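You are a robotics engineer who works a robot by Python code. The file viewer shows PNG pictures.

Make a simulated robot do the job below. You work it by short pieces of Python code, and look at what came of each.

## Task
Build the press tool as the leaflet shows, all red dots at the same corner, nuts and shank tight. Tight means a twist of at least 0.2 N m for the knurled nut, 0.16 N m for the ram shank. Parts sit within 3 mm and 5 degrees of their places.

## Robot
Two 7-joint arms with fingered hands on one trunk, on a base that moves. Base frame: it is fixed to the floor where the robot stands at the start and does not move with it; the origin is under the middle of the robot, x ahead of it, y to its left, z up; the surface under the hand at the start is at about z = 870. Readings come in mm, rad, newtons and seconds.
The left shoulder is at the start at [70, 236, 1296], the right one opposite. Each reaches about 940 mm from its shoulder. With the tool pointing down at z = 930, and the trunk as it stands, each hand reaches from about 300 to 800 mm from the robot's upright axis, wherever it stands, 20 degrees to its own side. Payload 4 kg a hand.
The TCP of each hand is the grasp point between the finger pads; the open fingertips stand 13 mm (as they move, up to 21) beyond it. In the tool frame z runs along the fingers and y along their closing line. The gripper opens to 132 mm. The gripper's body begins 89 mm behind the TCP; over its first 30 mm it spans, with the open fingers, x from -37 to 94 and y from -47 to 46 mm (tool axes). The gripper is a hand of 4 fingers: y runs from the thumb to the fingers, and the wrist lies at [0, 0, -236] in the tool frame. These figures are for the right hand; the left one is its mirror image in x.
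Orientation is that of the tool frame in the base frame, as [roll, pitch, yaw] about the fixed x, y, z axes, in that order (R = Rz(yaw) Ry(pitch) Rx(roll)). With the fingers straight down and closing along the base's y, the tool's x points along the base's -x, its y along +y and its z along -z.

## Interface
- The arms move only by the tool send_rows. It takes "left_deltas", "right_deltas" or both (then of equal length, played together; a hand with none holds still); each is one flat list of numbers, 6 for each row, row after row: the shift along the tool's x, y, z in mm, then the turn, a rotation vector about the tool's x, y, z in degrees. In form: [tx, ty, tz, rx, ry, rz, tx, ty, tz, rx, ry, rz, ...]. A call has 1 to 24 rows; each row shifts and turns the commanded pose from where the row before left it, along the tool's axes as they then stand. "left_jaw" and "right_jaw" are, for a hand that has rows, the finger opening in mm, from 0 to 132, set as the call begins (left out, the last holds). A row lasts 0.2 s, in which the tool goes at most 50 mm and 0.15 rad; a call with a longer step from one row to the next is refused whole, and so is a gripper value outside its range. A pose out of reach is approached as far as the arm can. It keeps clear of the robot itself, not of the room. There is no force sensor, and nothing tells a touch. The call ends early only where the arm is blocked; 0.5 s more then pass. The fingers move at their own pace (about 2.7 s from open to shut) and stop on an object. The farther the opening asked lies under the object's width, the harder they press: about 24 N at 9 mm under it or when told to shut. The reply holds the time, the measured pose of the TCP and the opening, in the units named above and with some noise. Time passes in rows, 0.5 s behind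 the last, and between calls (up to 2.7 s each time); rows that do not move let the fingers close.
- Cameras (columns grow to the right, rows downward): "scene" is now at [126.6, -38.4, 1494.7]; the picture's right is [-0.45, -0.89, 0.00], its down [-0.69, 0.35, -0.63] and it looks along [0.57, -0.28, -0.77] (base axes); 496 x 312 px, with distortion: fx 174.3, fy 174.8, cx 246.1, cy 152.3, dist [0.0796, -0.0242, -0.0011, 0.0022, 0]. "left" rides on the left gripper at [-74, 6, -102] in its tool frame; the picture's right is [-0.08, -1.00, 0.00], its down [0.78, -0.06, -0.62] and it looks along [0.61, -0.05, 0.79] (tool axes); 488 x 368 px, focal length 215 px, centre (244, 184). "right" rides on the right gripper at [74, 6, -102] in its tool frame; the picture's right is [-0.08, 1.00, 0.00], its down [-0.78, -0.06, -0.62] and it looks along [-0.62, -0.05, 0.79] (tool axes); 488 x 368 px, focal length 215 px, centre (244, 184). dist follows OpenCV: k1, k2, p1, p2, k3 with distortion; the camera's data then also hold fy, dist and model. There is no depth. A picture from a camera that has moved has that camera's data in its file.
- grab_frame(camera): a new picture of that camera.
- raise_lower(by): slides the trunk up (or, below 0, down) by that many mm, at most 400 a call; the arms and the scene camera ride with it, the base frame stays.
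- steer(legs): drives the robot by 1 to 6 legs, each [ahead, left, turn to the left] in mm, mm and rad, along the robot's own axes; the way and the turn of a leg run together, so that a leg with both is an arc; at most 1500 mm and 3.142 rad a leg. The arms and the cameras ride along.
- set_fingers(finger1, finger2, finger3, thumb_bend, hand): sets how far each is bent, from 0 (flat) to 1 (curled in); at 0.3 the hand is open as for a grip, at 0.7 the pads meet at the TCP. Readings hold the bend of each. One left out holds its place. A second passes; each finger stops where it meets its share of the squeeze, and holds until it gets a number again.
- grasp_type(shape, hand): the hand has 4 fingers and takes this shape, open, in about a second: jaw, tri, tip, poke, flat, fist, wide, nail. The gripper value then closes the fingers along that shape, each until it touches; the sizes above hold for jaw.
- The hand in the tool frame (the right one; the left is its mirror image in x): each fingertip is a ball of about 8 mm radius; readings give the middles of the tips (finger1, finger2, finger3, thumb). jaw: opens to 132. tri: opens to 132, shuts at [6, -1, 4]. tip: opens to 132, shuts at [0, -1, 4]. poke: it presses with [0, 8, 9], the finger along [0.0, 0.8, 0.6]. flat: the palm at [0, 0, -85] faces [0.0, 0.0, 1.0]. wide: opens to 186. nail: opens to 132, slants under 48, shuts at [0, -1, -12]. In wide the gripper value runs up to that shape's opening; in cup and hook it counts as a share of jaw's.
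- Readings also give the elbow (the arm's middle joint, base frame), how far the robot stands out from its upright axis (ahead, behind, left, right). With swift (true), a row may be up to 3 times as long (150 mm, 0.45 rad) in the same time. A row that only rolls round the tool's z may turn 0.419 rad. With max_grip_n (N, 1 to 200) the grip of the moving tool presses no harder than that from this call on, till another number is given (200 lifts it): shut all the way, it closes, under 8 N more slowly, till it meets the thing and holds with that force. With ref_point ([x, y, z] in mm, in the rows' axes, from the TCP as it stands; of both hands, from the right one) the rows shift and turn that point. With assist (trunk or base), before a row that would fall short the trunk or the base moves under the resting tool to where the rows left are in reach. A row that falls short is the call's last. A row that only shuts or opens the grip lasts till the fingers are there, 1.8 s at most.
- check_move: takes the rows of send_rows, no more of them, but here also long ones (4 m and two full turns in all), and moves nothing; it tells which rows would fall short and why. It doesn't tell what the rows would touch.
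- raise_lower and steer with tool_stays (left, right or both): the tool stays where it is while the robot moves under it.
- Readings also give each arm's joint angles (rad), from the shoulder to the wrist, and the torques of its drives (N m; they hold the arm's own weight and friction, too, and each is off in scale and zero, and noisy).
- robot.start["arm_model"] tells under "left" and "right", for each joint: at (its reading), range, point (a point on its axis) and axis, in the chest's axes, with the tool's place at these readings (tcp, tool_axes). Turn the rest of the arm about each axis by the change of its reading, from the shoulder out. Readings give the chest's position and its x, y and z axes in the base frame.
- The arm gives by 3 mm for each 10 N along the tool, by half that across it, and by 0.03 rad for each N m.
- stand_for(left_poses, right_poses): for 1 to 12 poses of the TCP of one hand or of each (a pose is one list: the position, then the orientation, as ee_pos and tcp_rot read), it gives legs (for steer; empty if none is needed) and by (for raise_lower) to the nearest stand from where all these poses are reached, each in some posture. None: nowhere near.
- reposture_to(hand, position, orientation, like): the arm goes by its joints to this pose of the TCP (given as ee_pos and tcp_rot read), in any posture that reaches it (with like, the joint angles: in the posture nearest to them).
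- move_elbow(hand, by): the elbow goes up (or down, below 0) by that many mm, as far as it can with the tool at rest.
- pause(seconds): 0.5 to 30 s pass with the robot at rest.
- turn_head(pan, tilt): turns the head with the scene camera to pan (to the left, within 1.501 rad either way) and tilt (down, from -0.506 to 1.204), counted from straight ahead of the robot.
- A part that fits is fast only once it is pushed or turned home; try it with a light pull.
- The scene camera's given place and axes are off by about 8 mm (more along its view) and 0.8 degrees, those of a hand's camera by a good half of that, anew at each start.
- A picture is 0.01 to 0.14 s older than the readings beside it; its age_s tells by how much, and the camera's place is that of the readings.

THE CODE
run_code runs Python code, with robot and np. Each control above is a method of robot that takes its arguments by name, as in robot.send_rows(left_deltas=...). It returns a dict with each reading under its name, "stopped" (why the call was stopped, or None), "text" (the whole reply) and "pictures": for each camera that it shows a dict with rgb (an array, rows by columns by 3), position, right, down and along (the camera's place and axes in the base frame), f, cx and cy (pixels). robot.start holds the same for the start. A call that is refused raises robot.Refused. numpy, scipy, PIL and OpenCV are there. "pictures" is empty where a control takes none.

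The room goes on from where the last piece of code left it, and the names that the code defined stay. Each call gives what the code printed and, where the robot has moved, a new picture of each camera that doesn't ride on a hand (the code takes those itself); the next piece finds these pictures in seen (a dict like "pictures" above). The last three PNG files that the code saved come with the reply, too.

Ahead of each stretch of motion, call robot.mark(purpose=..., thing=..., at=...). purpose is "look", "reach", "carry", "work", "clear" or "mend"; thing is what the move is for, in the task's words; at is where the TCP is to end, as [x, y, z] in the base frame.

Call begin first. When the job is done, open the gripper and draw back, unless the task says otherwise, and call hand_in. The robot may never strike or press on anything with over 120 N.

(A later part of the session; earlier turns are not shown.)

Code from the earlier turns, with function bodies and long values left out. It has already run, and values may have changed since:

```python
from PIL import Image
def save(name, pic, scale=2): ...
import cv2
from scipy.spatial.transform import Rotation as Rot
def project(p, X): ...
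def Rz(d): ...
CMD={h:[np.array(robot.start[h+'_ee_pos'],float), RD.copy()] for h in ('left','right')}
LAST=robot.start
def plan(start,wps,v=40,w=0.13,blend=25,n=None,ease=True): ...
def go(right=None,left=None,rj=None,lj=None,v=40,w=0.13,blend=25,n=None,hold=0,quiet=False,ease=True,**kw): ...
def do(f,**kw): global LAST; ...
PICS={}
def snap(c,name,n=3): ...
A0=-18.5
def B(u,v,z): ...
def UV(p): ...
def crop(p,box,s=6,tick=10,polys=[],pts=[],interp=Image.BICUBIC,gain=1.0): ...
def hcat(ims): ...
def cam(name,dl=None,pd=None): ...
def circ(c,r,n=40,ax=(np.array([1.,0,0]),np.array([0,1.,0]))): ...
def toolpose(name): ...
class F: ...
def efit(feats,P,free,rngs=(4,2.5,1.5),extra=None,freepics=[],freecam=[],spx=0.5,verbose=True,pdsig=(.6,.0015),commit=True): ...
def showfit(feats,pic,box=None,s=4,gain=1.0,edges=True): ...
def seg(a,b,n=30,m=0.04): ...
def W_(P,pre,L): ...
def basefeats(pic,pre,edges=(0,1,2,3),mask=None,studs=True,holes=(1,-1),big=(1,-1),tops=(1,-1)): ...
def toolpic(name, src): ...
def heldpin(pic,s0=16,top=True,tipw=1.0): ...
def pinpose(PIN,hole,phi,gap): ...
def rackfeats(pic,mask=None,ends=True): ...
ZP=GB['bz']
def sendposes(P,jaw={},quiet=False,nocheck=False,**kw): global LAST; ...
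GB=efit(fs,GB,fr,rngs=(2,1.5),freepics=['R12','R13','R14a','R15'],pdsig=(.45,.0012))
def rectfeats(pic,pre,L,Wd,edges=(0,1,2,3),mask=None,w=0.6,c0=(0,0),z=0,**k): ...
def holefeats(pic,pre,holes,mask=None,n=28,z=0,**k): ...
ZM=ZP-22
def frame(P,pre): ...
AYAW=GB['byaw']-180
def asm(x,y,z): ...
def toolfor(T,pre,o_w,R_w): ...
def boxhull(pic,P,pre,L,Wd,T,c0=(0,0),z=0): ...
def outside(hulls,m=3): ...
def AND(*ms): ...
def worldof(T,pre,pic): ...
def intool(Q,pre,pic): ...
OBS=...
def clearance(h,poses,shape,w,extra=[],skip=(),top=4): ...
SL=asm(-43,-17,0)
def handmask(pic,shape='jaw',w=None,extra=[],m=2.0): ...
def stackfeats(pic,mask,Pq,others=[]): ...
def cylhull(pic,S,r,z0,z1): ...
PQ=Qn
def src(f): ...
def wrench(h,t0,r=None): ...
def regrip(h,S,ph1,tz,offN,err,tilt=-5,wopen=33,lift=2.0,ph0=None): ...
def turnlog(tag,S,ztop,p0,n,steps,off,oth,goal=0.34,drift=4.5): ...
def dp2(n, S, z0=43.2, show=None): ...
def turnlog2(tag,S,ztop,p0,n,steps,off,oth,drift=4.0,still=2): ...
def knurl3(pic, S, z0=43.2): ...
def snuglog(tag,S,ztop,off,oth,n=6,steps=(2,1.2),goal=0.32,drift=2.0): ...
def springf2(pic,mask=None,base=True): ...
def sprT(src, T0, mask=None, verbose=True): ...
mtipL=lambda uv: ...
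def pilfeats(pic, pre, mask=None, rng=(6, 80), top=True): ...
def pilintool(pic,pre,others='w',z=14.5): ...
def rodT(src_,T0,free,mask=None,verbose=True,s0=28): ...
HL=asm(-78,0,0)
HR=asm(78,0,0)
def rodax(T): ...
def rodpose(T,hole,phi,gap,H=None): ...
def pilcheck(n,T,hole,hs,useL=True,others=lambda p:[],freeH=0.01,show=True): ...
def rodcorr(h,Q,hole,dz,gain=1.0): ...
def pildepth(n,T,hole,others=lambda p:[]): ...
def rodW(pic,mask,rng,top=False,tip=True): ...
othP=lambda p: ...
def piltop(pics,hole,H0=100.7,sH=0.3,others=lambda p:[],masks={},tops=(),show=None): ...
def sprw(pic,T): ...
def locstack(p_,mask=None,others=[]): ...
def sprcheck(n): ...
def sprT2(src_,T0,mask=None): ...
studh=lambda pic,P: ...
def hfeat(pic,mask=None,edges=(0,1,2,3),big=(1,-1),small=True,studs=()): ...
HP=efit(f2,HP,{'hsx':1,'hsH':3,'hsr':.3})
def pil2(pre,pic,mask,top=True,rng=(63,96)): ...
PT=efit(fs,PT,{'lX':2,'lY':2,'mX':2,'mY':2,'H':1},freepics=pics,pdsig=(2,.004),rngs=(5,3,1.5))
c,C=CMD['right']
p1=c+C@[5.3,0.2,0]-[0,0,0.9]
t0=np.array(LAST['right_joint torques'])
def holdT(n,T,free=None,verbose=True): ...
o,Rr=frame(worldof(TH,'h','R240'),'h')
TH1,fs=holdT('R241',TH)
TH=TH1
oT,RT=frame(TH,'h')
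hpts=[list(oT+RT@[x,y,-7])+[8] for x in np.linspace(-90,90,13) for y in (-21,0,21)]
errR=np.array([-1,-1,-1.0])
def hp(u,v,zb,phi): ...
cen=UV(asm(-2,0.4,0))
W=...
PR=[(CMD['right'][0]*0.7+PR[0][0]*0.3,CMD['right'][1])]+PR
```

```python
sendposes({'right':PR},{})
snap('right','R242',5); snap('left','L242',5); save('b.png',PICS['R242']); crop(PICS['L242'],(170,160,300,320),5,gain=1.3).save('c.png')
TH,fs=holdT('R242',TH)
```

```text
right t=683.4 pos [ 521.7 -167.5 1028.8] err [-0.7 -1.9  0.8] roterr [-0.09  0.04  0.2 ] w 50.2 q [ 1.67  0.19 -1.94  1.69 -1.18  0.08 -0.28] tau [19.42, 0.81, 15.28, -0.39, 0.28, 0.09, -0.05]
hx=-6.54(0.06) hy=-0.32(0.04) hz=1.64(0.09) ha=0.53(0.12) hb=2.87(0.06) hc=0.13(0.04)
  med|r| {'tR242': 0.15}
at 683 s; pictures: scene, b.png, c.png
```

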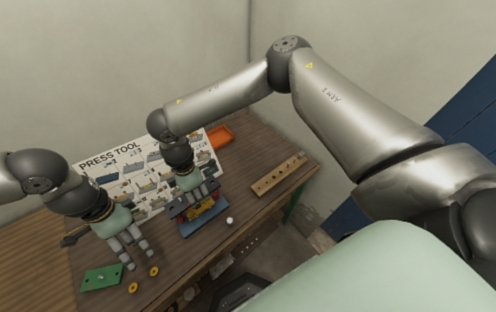

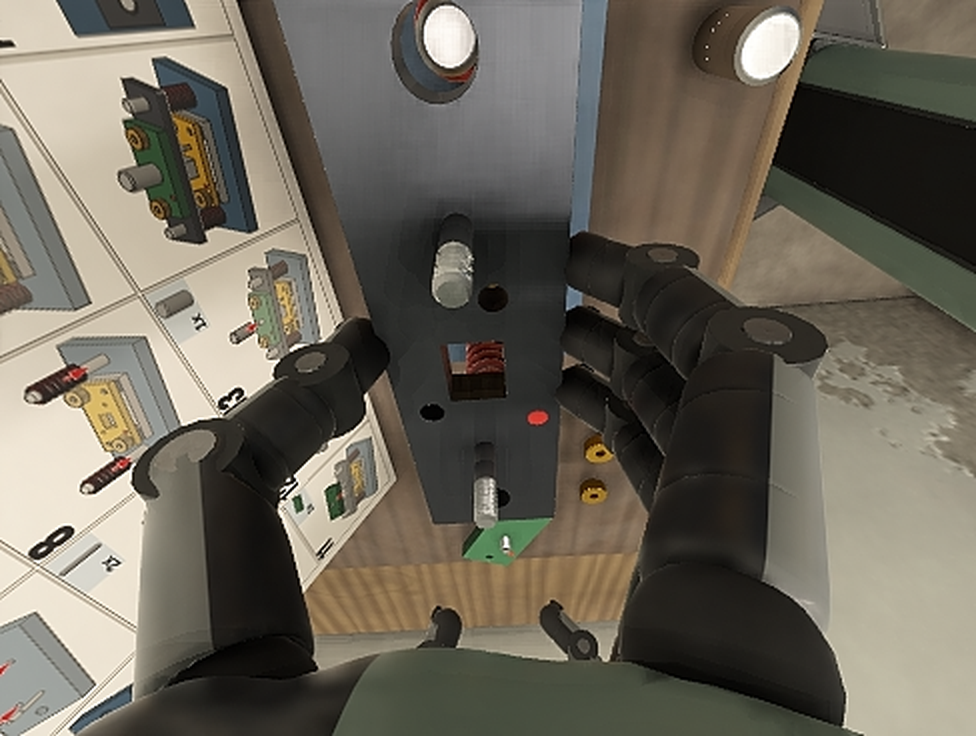

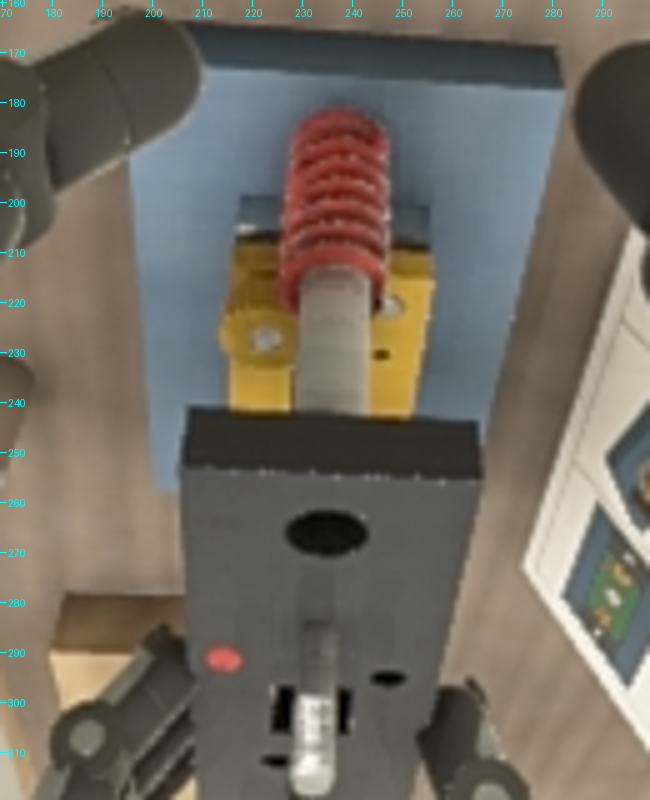

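```python
def holdcheck(n,TH,PT,thru=True,freeL=False,verbose=False,show=True):
    pr,pl='R'+n,'L'+n; Q={**PT,**worldof(TH,'h',pr)}
    hullR=boxhull(pr,Q,'h',194,56.3,14); hullL=boxhull(pl,Q,'h',194,56.3,14)
    mr=AND(handmask(pr,'jaw',m=1.0),outside(studh(pr,Q),2))
    fs=hfeat(pr,mr,edges=(0,2,3))+hfeat(pr,None,edges=(),big=(),small=False,studs=(1,-1))
    fs+=basefeats(pr,'b',mask=AND(mr,outside([hullR])),holes=(),big=(),studs=False)
    ml=AND(handmask(pl,'tip'),lambda uv:(uv[:,1]<292)|(abs(uv[:,0]-232)<18))
    fs+=stackfeats(pl,AND(ml,outside([hullL])),PQ,[cylhull(pl,HL,14,0,102),cylhull(pl,SL,13,30,44)])
    fs+=hfeat(pl,AND(ml,outside(studh(pl,Q),2)),edges=(0,2,3),big=(-1,),small=False)
    fs.append(F(pl,lambda P,c:W_(P,'h',seg((-97,-27,-14),(-97,27,-14),30)),ml,minc=4,w=.6))
    fs+=pil2('l',pl,AND(ml,outside([hullL])),top=False,rng=(63,97))
    free={'h'+k:3 for k in 'xyzabc'}
    if thru:
        hd=lambda P:np.array([P['mX'],P['mY'],ZP+P['H']])
        bot=cv2.convexHull(project(cam(pr),W_(Q,'h',circ((78,0,-14),8.3,24))).astype(np.float32))
        fs.append(F(pr,lambda P,c:circ(hd(P),6.36,48),lambda uv:np.array([cv2.pointPolygonTest(bot,(float(u),float(v)),True)>0.8 for u,v in uv])&(uv[:,1]>2),minc=8,pol=POLT,w=1.5))
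        free.update(mX=1.2,mY=1.2)
    if freeL: free.update(lX=0.8,lY=0.8)
    ex=lambda P:[(Rz(AYAW).T@[P['mX']-PT['mX'],P['mY']-PT['mY'],0])[1]/0.3] if thru else [0]
    Q=efit(fs,Q,free,freepics=[pr,pl],pdsig=(1.5,.003),rngs=(7,4,2,1.5),extra=ex,verbose=verbose)
    Ra=Rz(AYAW); o,Rr=frame(Q,'h')
    eL=Ra.T@(W_(Q,'h',(-78,0,-14))-[Q['lX'],Q['lY'],ZP+Q['H']]); eR=Ra.T@(W_(Q,'h',(78,0,-14))-[Q['mX'],Q['mY'],ZP+Q['H']])
    print('left hole - pillar top',eL.round(2),'right',eR.round(2),'rot',np.degrees(Rot.from_matrix(Ra.T@Rr).as_rotvec()).round(2),'tops',(Ra.T@([Q['lX'],Q['lY'],ZP]-HL)).round(1)[:2],(Ra.T@([Q['mX'],Q['mY'],ZP]-HR)).round(1)[:2])
    if show: hcat([showfit(fs,pr,box=(150,0,320,160),s=4,gain=1.4),showfit(fs,pl,box=(180,160,290,320),s=4,gain=1.4)]).save('a.png')
    return Q,eL,eR
for POLT in (1,-1):
    Q,eL,eR=holdcheck('242',TH,PT,verbose=True); Image.open('a.png').save('p%d.png'%POLT)
```

```text
hx=524.63(0.29) hy=-160.51(0.66) hz=1027.58(0.56) ha=0.04(0.17) hb=0.11(0.16) hc=0.18(0.11) mX=498.18(0.33) mY=-235.32(0.68)
  R242 [ 1.39 -0.04  1.46] [0.04 0.11 0.17]
  L242 [-0.01  1.25  1.3 ] [-0.08  0.1   0.09]
  med|r| {'L242': 0.25, 'R242': 0.16}
left hole - pillar top [-0.87  0.11  8.14] right [-1.11  2.07 10.76] rot [-0.03 -0.96  0.52] tops [-1.3  0.4] [-1.1 -0.1]
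hx=524.06(0.28) hy=-161.13(0.65) hz=1026.31(0.52) ha=0.15(0.17) hb=-0.07(0.16) hc=-0.13(0.11) mX=498.15(0.33) mY=-236.20(0.66)
  R242 [ 0.51 -0.83 -0.07] [0.18 0.04 0.04]
  L242 [-0.14  1.17  0.44] [-0.15  0.08  0.07]
  med|r| {'L242': 0.22, 'R242': 0.16}
left hole - pillar top [-0.15 -0.06  7.1 ] right [-1.22  1.3   9.27] rot [-0.01 -0.8   0.39] tops [-1.3  0.4] [-0.3  0.1]
at 683 s; pictures: p1.png, a.png, p-1.png
```

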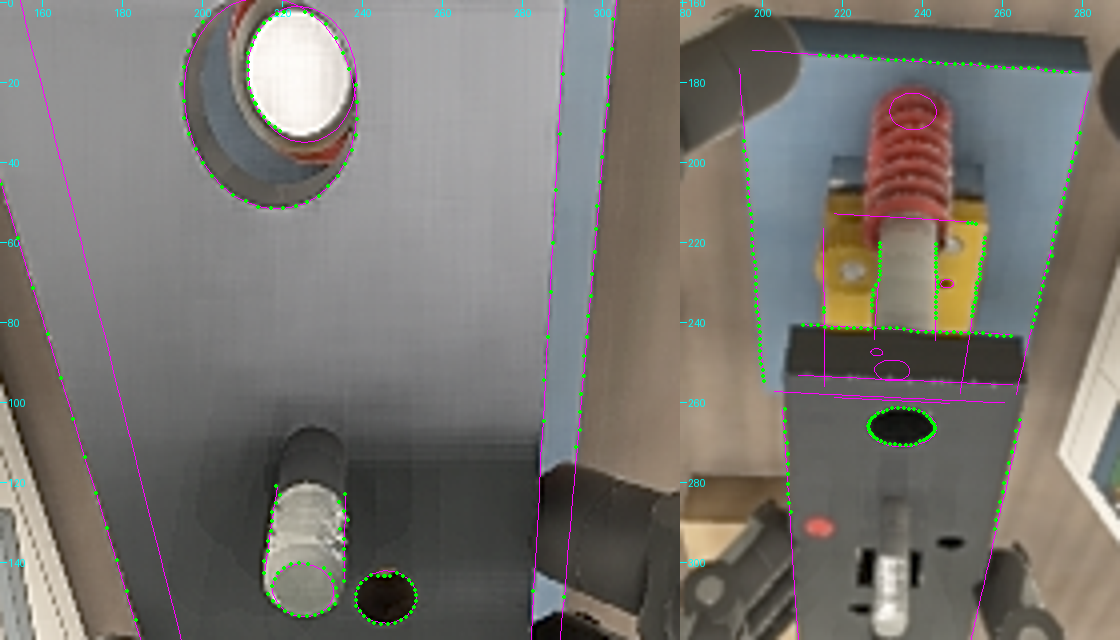

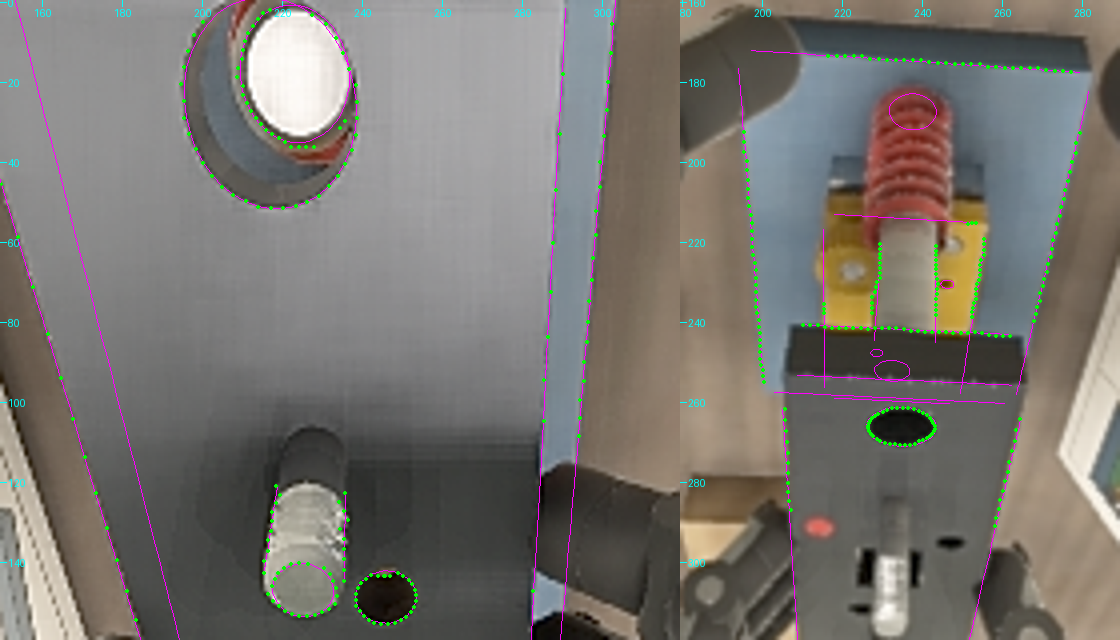

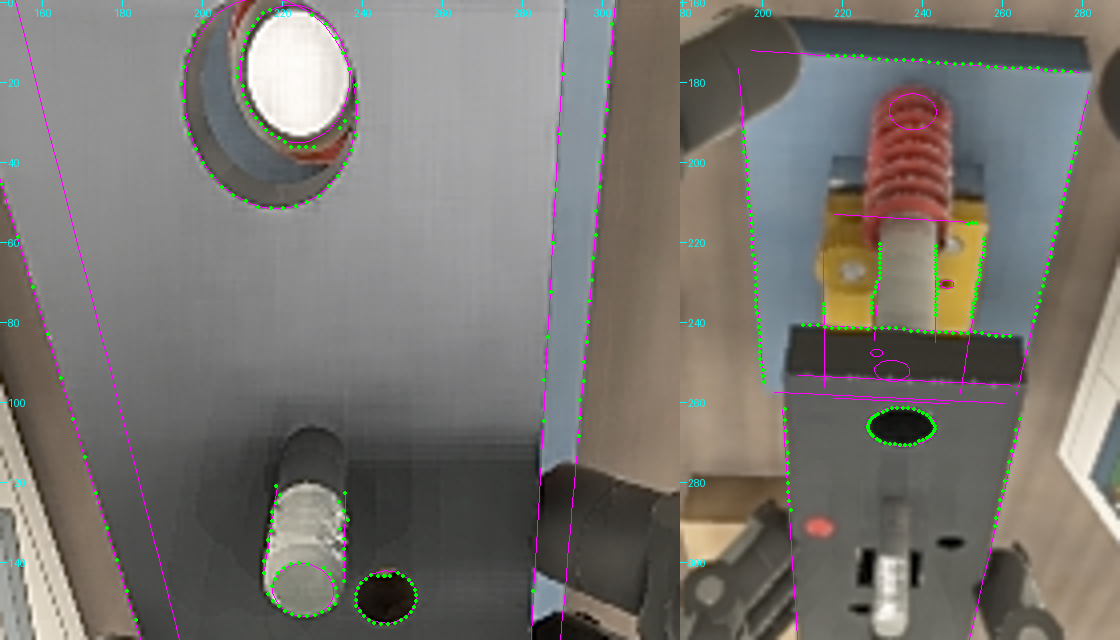

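```python
POLT=1
snap('right','R243',6); snap('left','L243',6)
TH2,fs=holdT('R243',TH)
Q,eL,eR=holdcheck('243',TH2,PT,verbose=True)
save('b.png',PICS['R243']); save('c.png',PICS['L243'])
```

```text
hx=-6.54(0.06) hy=-0.32(0.04) hz=1.64(0.09) ha=0.53(0.12) hb=2.86(0.06) hc=0.12(0.04)
  med|r| {'tR243': 0.16}
hx=524.64(0.29) hy=-160.51(0.66) hz=1027.56(0.56) ha=0.04(0.17) hb=0.11(0.16) hc=0.18(0.11) mX=498.18(0.33) mY=-235.32(0.68)
  R243 [ 1.4  -0.04  1.45] [0.04 0.11 0.17]
  L243 [-0.01  1.25  1.3 ] [-0.08  0.1   0.09]
  med|r| {'L243': 0.25, 'R243': 0.16}
left hole - pillar top [-0.87  0.11  8.14] right [-1.12  2.08 10.74] rot [-0.03 -0.96  0.52] tops [-1.3  0.4] [-1.1 -0.1]
at 683 s; pictures: a.png, b.png, c.png
```

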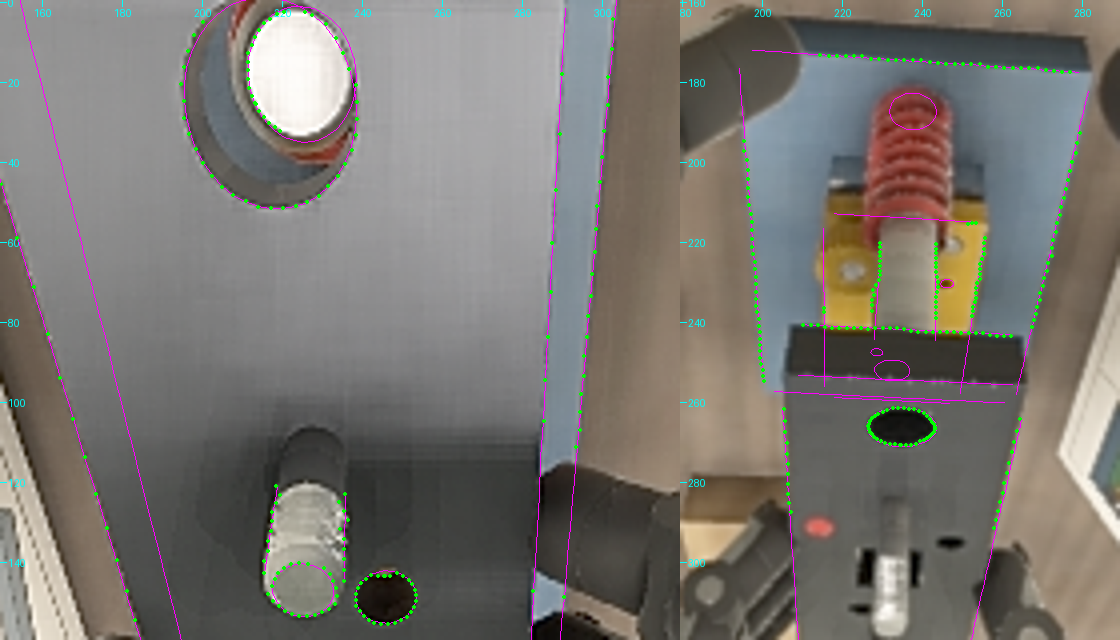

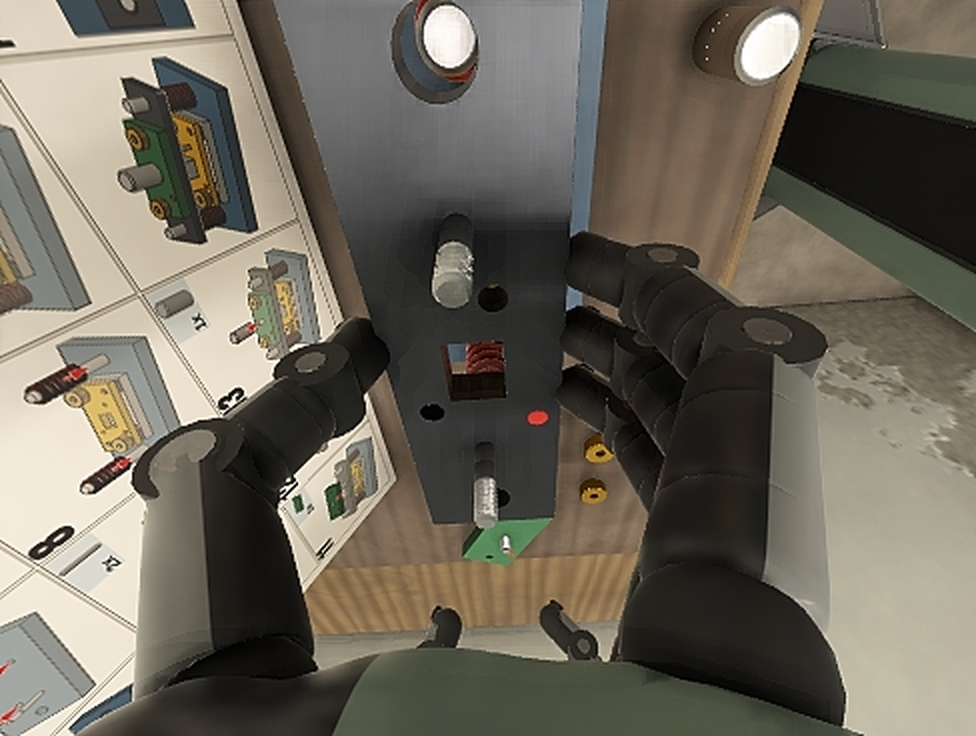

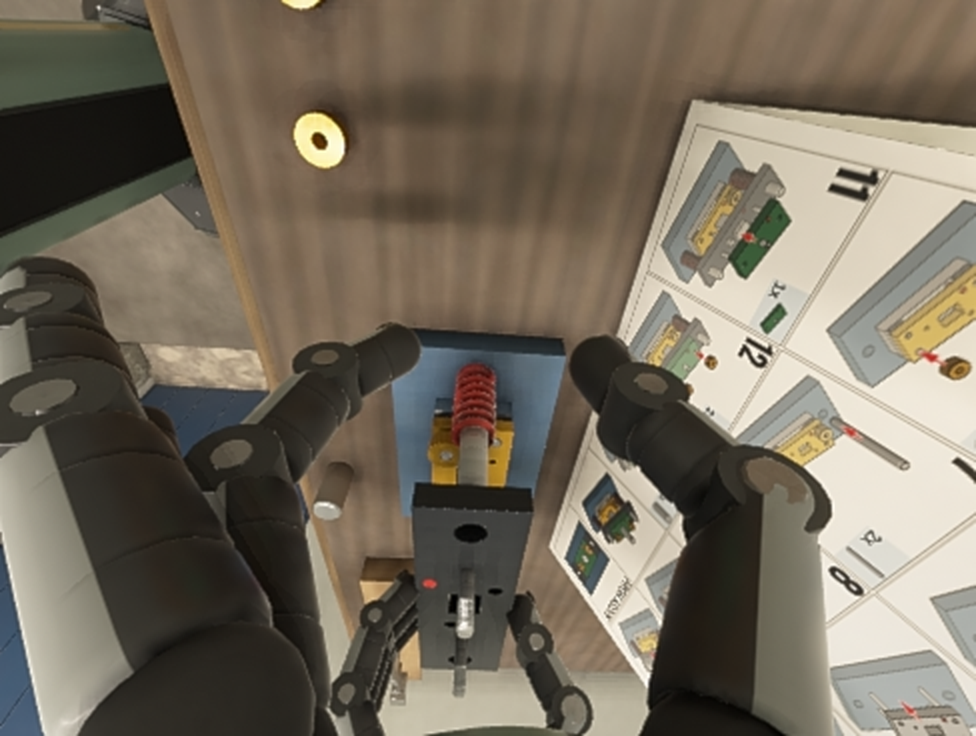

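```python
def holdcheck(n,TH,PT,thru=True,freeL=False,verbose=False,show=True,rngL=(63,97)):
    pr,pl='R'+n,'L'+n; Q={**PT,**worldof(TH,'h',pr)}; Q.setdefault('ptr',5.9)
    hullR=boxhull(pr,Q,'h',194,56.3,14); hullL=boxhull(pl,Q,'h',194,56.3,14)
    mr=AND(handmask(pr,'jaw',m=1.0),outside(studh(pr,Q),2))
    fs=hfeat(pr,mr,edges=(0,2,3))+hfeat(pr,None,edges=(),big=(),small=False,studs=(1,-1))
    fs+=basefeats(pr,'b',mask=AND(mr,outside([hullR])),holes=(),big=(),studs=False)
    ml=AND(handmask(pl,'tip'),lambda uv:(uv[:,1]<292)|(abs(uv[:,0]-232)<18))
    fs+=stackfeats(pl,AND(ml,outside([hullL])),PQ,[cylhull(pl,HL,14,0,102),cylhull(pl,SL,13,30,44)])
    fs+=hfeat(pl,AND(ml,outside(studh(pl,Q),2)),edges=(0,2,3),big=(-1,),small=False)
    fs.append(F(pl,lambda P,c:W_(P,'h',seg((-97,-27,-14),(-97,27,-14),30)),ml,minc=4,w=.6))
    fs+=pil2('l',pl,AND(ml,outside([hullL])),top=False,rng=rngL)
    free={'h'+k:3 for k in 'xyzabc'}
    if thru:
        hd=lambda P:np.array([P['mX'],P['mY'],ZP+P['H']])
        bot=cv2.convexHull(project(cam(pr),W_(Q,'h',circ((78,0,-14),8.3,24))).astype(np.float32))
        fs.append(F(pr,lambda P,c:circ(hd(P),P['ptr'],48),lambda uv:np.array([cv2.pointPolygonTest(bot,(float(u),float(v)),True)>0.3 for u,v in uv])&(uv[:,1]>2),minc=8,pol=POLT,w=1.5))
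        free.update(mX=1.2,mY=1.2,ptr=.5)
    if freeL: free.update(lX=0.8,lY=0.8)
    ex=lambda P:[(Rz(AYAW).T@[P['mX']-PT['mX'],P['mY']-PT['mY'],0])[1]/0.3] if thru else [0]
    Q=efit(fs,Q,free,freepics=[pr,pl],pdsig=(1.5,.003),rngs=(7,4,2,1.5),extra=ex,verbose=verbose)
    Ra=Rz(AYAW); o,Rr=frame(Q,'h')
    eL=Ra.T@(W_(Q,'h',(-78,0,-14))-[Q['lX'],Q['lY'],ZP+Q['H']]); eR=Ra.T@(W_(Q,'h',(78,0,-14))-[Q['mX'],Q['mY'],ZP+Q['H']])
    print('left hole - pillar top',eL.round(2),'right',eR.round(2),'rot',np.degrees(Rot.from_matrix(Ra.T@Rr).as_rotvec()).round(2),'tops',(Ra.T@([Q['lX'],Q['lY'],ZP]-HL)).round(1)[:2],(Ra.T@([Q['mX'],Q['mY'],ZP]-HR)).round(1)[:2],'ptr',round(Q['ptr'],2))
    if show: hcat([showfit(fs,pr,box=(180,0,270,80),s=8,gain=1.2),showfit(fs,pl,box=(195,190,275,290),s=7,gain=1.4)]).save('a.png')
    return Q,eL,eR
Q,eL,eR=holdcheck('243',TH2,PT,verbose=True,freeL=True)
crop(PICS['R243'],(180,0,270,80),10).save('b.png')
```

```text
hx=524.35(0.30) hy=-160.78(0.66) hz=1026.95(0.56) ha=0.08(0.17) hb=-0.04(0.16) hc=-0.10(0.12) mX=498.20(0.33) mY=-235.86(0.68) ptr=5.83(0.04) lX=548.48(0.43) lY=-87.32(0.77)
  R243 [ 0.89 -0.38  0.69] [0.11 0.07 0.07]
  L243 [0.09 1.2  0.88] [-0.11  0.1   0.06]
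  med|r| {'L243': 0.22, 'R243': 0.15}
left hole - pillar top [-0.45 -0.16  7.64] right [-1.3   1.56 10.01] rot [-0.01 -0.87  0.41] tops [-1.4  0.7] [-0.6  0.1] ptr 5.83
at 683 s; pictures: a.png, b.png
```

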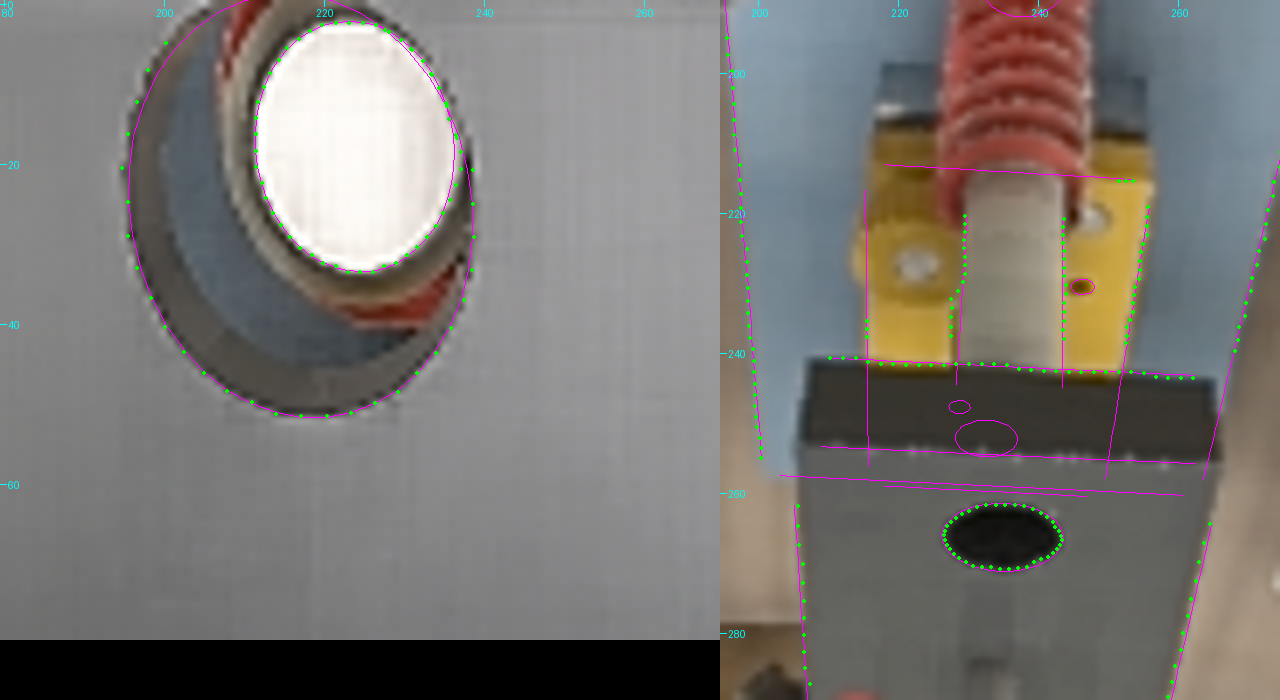

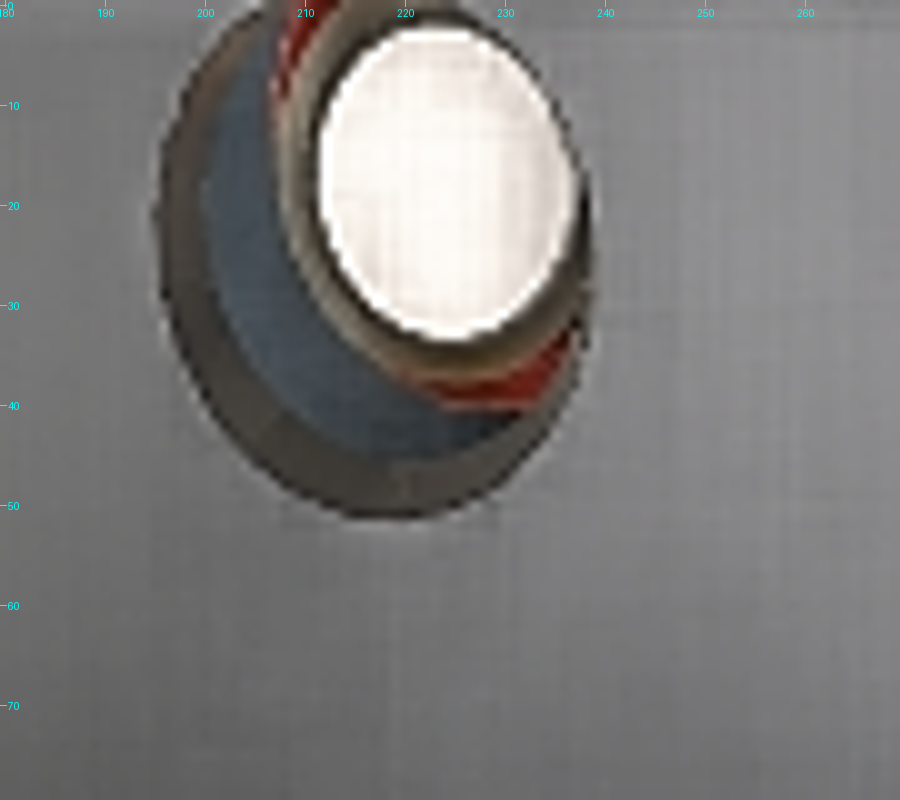

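```python
def holdmove(Q,eL,eR,gap,pitch=0.0,roll=0.0):
    Ra=Rz(AYAW); o,Rr=frame(Q,'h'); c,C=CMD['right']
    rv=np.degrees(Rot.from_matrix(Ra.T@Rr).as_rotvec())
    e=(eL+eR)/2; dyaw=-np.degrees((eR[1]-eL[1])/156)
    dR=Rot.from_rotvec(np.radians(Ra@np.array([roll-rv[0],pitch-rv[1],dyaw]))).as_matrix()
    ob=W_(Q,'h',(0,0,-14)); ot=ob+Ra@np.array([-e[0],-e[1],gap-e[2]])
    return (ot+dR@(c-ob),dR@C)
tg=holdmove(Q,eL,eR,2.8,pitch=-0.2)
print(tg[0]-CMD['right'][0])
robot.mark(purpose='carry',thing='punch holder',at=[float(x) for x in tg[0]-[0,0,44]])
go(right=[tg],v=2.5,hold=1)
snap('right','R244',6); snap('left','L244',6)
TH2,fs=holdT('R244',TH2)
Q,eL,eR=holdcheck('244',TH2,PT,verbose=True,freeL=True)
t0h=np.array(LAST['right_joint torques'])
```

```text
[-1.05 -0.75 -6.08]
right t=684.3 pos [ 521.4 -166.9 1020. ] err [ 0.  -0.5 -1.9] roterr [0.1  0.17 0.38] w 50.2 q [ 1.66  0.2  -1.94  1.69 -1.17  0.07 -0.29] tau [20.52, 1.1, 15.96, -0.3, 0.33, 0.12, -0.02]
hx=-6.57(0.07) hy=-0.33(0.04) hz=1.76(0.10) ha=0.52(0.12) hb=2.97(0.06) hc=0.10(0.04)
  med|r| {'tR244': 0.17}
hx=523.99(0.30) hy=-161.01(0.65) hz=1019.65(0.56) ha=0.09(0.17) hb=0.08(0.16) hc=0.06(0.12) mX=498.20(0.33) mY=-236.01(0.67) ptr=5.89(0.04) lX=548.40(0.46) lY=-87.34(0.77)
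  R244 [0.22 0.04 0.22] [0.09 0.08 0.06]
  L244 [-0.1   1.54  0.7 ] [-0.06  0.12  0.06]
  med|r| {'L244': 0.21, 'R244': 0.17}
left hole - pillar top [-0.3  0.2  1. ] right [-1.22  0.6   2.04] rot [-0.19 -0.38 -0.03] tops [-1.4  0.6] [-0.5  0.1] ptr 5.89
at 684 s; pictures: scene, a.png
```

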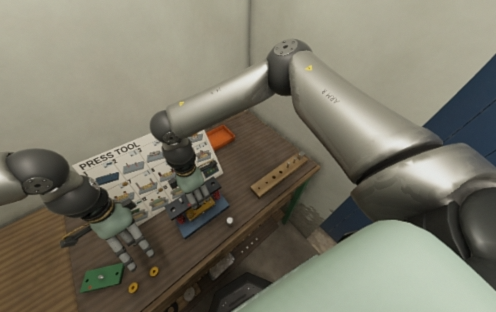

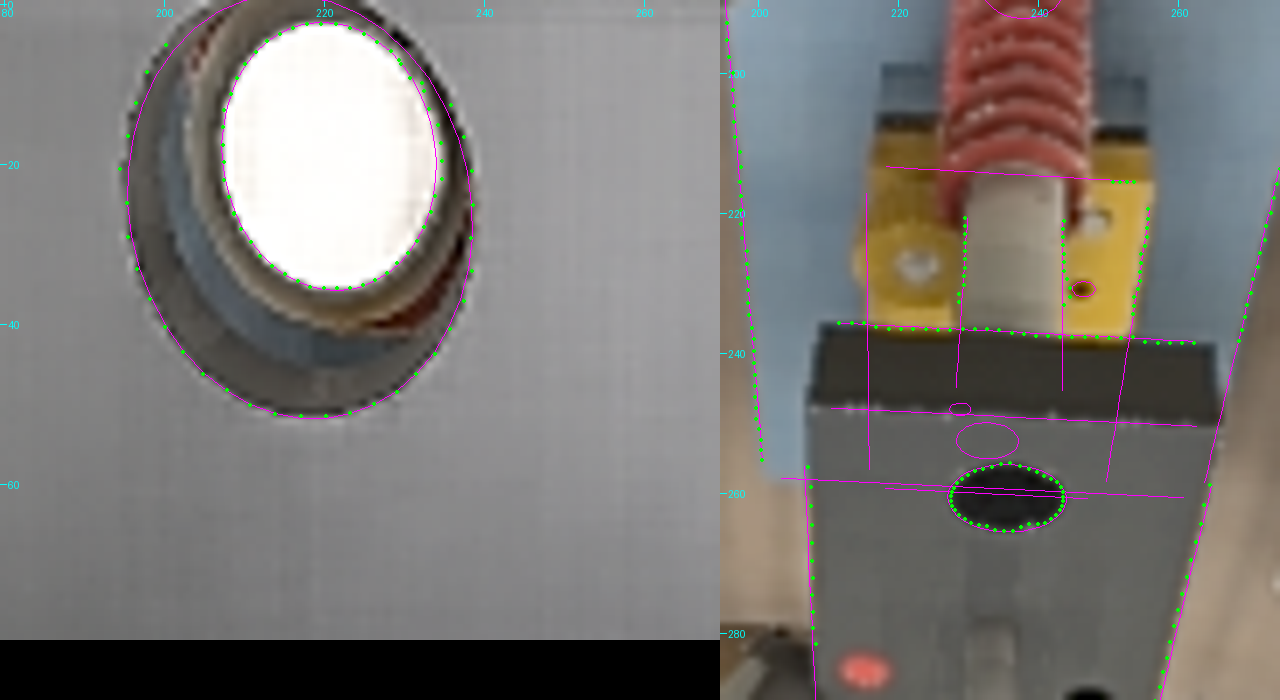

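```python
c,C=CMD['right']; Ra=Rz(AYAW)
p1=c+Ra@np.array([0.9,-0.45,0.0]); p2=p1+[0,0,-6]
sendposes({'right':[(p1,C),(p1+[0,0,-1],C),(p1+[0,0,-2.5],C),(p1+[0,0,-4.5],C),(p2,C),(p2,C)]})
print('wrench',wrench('right',t0h).round(1))
snap('right','R245',6); snap('left','L245',6)
TH3,fs=holdT('R245',TH2)
Q,eL,eR=holdcheck('245',TH3,PT,verbose=True,freeL=True,rngL=(63,92))
```

```text
right t=685.6 pos [ 518.9 -168.5 1015.7] err [-1.8 -1.4 -0.2] roterr [-0.03  0.15  0.44] w 50.2 q [ 1.64  0.2  -1.95  1.69 -1.16  0.06 -0.29] tau [20.52, 0.03, 15.85, 0.24, 0.26, 0.07, 0.03]
wrench [-0.6  1.   0.3]
hx=-6.49(0.07) hy=-0.31(0.04) hz=1.68(0.10) ha=0.59(0.11) hb=3.18(0.06) hc=0.15(0.04)
  med|r| {'tR245': 0.19}
hx=522.75(0.30) hy=-161.21(0.65) hz=1014.41(0.56) ha=0.13(0.18) hb=0.14(0.16) hc=0.13(0.12) mX=497.92(0.32) mY=-235.87(0.67) ptr=5.90(0.04) lX=548.35(0.49) lY=-87.34(0.78)
  R245 [2.02 0.02 0.66] [0.12 0.14 0.12]
  L245 [-0.04  1.55  0.85] [-0.05  0.16  0.08]
  med|r| {'L245': 0.21, 'R245': 0.19}
left hole - pillar top [ 0.31 -0.63 -4.46] right [-0.55 -0.37 -2.97] rot [-0.06 -0.54 -0.18] tops [-1.4  0.6] [-0.5 -0.2] ptr 5.9
at 686 s; pictures: scene, a.png
```

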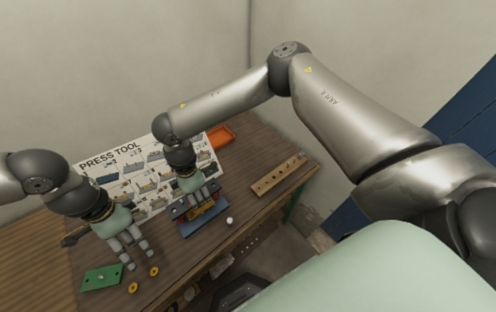

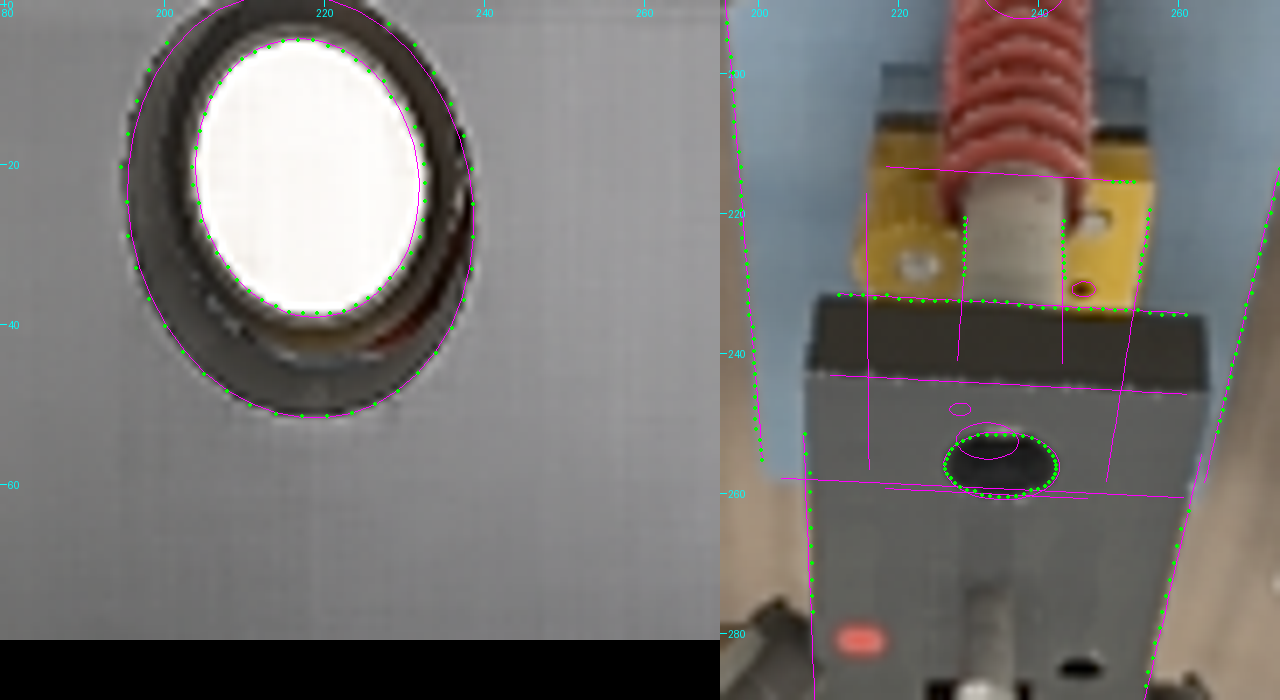

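```python
c,C=CMD['right']; Ra=Rz(AYAW)
dR=Rot.from_rotvec(np.radians(Ra@np.array([0,0.35,0.0]))).as_matrix()
p1=c+Ra@np.array([0.2,0.4,-17.0])
go(right=[(p1,dR@C)],v=4)
w=wrench('right',t0h); print('wrench',w.round(1))
if np.linalg.norm(w)<6:
    p2=c+Ra@np.array([0.5,0.5,-37.0])
    go(right=[(p2,dR@C)],v=4)
    print('wrench',wrench('right',t0h).round(1))
snap('right','R246',6); snap('left','L246',6)
TH3,fs=holdT('R246',TH3)
save('b.png',PICS['R246']); save('c.png',PICS['L246'])
```

```text
right t=687.1 pos [ 518.8 -168.8  998. ] err [-2.2 -1.4 -0.9] roterr [-0.31  0.24  0.44] w 50.2 q [ 1.61  0.2  -1.97  1.66 -1.14  0.04 -0.3 ] tau [20.48, -0.26, 15.62, 0.26, 0.27, -0.05, 0.02]
wrench [-0.4  1.2 -0.2]
right t=688.7 pos [ 520.7 -168.5  978.6] err [-0.3 -0.8 -0.3] roterr [-0.22  0.15  0.49] w 50.2 q [ 1.58  0.19 -1.98  1.63 -1.12  0.02 -0.32] tau [19.5, -0.34, 14.56, -0.03, 0.39, -0.04, -0.06]
wrench [ 0.2  1.  -3.6]
hx=-6.59(0.09) hy=-0.29(0.04) hz=1.68(0.12) ha=0.42(0.12) hb=2.47(0.07) hc=0.22(0.05)
  med|r| {'tR246': 0.19}
at 689 s; pictures: scene, b.png, c.png
```

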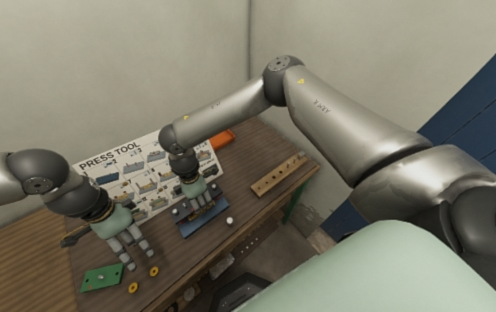

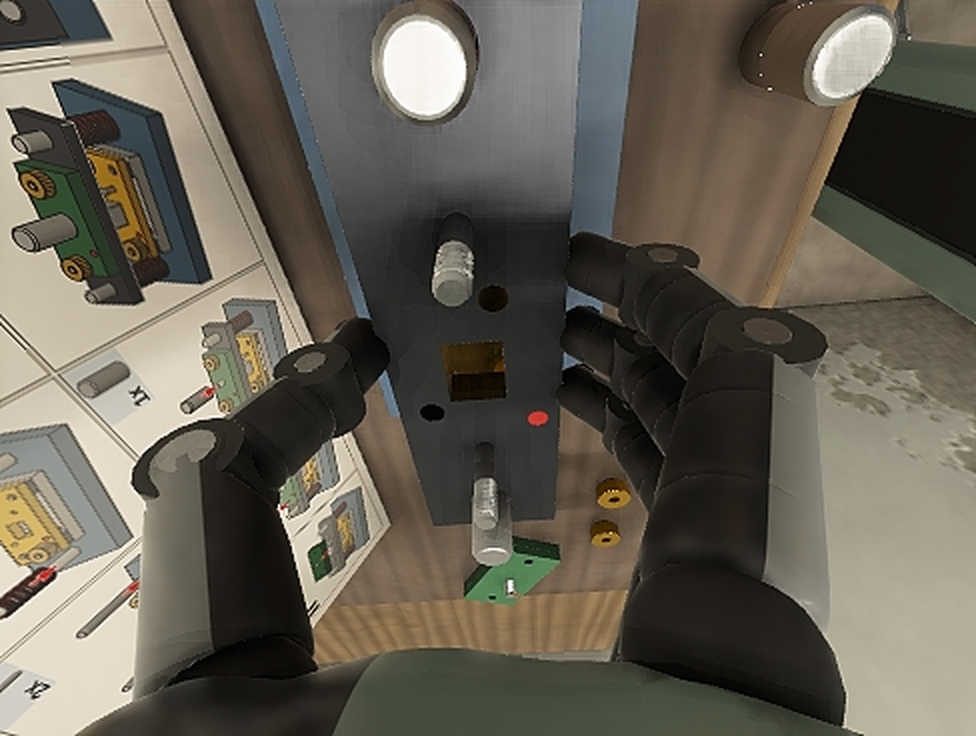

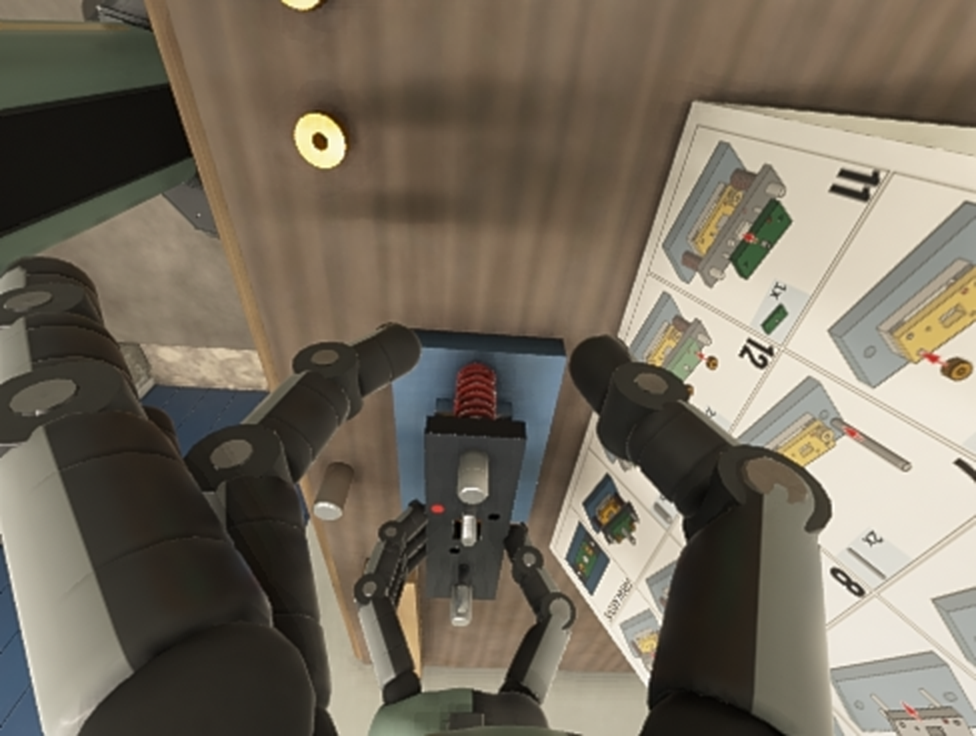

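```python
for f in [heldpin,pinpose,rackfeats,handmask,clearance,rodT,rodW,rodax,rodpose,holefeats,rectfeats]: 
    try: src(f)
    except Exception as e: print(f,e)
pk=W_(GB,'k',(-45*5,0,20))
L=[]
for n,p in PICS.items():
    if n[0] in 'RL' and 'position' in p:
        c=cam(n); 
        if (pk-c['position'])@c['along']>0:
            uv=project(c,pk[None])[0]
            if 0<uv[0]<488 and 0<uv[1]<368: L.append((round(np.linalg.norm(pk-c['position'])),n,uv.round()))
print(sorted(L,key=lambda x:x[0])[:25])
print(list(OBS.items()) if isinstance(OBS,dict) else OBS)
```

```text
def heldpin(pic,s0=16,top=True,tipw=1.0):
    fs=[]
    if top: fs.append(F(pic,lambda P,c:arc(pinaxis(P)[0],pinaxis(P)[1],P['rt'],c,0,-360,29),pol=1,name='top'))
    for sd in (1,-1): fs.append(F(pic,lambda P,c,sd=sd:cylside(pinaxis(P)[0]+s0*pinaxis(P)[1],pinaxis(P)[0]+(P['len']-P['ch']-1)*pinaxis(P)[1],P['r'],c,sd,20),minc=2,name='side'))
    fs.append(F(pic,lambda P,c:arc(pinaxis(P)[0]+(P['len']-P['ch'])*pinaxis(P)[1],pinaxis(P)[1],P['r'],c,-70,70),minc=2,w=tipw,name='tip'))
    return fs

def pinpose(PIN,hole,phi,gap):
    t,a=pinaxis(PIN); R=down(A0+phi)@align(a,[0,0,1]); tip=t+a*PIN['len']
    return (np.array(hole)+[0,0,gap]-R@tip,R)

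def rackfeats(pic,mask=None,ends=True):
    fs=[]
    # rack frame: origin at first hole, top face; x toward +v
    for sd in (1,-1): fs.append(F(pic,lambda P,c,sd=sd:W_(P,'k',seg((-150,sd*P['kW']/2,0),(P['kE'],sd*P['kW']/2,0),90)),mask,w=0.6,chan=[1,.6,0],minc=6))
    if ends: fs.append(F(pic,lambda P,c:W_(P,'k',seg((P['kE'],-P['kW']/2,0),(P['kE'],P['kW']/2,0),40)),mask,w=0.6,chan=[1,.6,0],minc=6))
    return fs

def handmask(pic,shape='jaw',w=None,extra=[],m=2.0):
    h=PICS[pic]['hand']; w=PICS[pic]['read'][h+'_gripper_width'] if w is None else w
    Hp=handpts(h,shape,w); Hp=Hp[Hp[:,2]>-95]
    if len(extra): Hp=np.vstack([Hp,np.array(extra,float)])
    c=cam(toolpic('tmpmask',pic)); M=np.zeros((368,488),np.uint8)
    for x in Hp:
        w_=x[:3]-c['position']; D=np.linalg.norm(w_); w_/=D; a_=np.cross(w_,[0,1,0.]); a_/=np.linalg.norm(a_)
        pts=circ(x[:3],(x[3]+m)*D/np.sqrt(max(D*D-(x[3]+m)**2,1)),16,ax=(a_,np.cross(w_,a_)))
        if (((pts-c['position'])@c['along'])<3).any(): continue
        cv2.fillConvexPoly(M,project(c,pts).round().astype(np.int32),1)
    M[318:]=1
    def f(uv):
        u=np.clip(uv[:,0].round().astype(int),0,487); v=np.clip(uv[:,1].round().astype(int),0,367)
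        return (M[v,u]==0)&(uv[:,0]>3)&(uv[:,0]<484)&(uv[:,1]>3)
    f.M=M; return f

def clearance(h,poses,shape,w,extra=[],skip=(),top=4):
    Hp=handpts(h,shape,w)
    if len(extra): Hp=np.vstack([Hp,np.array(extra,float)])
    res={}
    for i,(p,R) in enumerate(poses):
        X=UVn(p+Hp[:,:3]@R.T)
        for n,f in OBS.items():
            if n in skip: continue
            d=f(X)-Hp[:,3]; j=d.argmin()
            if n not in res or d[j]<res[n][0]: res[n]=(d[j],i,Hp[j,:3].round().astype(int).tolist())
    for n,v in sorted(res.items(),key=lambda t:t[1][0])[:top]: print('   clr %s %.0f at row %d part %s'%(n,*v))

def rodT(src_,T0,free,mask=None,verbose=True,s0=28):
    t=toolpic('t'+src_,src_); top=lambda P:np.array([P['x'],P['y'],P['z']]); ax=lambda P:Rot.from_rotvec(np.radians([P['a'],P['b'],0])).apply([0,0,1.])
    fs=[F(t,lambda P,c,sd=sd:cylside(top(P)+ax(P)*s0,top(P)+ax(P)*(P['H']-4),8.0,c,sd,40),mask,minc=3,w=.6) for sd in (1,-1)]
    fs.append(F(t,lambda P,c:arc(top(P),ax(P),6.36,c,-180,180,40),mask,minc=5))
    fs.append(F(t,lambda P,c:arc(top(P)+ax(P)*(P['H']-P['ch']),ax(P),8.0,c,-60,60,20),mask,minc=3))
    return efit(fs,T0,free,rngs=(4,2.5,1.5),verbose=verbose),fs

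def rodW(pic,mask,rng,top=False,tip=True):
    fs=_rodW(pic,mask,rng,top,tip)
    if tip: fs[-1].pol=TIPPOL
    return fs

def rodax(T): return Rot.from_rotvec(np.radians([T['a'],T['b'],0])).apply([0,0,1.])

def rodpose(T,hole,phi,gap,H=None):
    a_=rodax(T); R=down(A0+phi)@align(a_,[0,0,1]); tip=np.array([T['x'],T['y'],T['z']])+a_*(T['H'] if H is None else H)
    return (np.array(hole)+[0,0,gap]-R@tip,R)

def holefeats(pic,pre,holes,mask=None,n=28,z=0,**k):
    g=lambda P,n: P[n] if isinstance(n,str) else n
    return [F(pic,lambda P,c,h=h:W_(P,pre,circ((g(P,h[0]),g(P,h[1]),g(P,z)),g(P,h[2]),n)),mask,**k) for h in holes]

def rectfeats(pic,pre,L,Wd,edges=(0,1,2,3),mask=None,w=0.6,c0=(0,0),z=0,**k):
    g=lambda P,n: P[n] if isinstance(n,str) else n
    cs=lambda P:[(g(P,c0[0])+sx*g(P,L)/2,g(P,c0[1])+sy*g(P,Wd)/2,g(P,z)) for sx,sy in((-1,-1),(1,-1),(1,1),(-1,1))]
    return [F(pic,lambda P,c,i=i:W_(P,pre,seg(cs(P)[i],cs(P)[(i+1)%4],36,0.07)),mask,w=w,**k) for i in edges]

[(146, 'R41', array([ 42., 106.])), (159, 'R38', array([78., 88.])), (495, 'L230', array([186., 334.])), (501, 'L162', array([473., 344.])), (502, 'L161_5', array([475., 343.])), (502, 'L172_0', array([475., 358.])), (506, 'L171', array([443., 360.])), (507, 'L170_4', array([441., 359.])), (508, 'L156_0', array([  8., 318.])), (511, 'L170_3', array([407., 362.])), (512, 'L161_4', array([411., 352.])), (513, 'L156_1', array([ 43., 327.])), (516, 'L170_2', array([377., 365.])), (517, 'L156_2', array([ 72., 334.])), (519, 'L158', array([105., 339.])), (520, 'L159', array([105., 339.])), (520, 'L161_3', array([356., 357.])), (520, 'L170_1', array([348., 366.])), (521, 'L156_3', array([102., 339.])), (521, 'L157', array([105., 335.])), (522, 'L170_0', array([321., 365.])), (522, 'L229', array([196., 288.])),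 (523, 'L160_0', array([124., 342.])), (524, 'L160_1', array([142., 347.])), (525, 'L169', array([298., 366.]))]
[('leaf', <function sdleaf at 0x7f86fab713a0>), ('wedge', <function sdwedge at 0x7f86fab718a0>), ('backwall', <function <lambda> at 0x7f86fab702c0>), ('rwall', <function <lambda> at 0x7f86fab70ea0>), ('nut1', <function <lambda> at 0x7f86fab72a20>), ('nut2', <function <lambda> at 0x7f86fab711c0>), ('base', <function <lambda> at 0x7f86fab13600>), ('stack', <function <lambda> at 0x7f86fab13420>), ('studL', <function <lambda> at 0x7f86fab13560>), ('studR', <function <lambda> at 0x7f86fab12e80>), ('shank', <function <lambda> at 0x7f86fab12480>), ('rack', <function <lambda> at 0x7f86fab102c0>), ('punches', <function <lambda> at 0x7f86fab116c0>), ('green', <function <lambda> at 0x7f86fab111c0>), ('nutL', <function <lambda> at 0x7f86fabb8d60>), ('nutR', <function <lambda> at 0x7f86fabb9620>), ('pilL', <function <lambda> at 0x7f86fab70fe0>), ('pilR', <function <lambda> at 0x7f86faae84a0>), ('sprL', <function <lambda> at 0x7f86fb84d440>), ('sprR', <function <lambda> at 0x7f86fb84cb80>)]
at 689 s; pictures: none, as the robot has not moved
```

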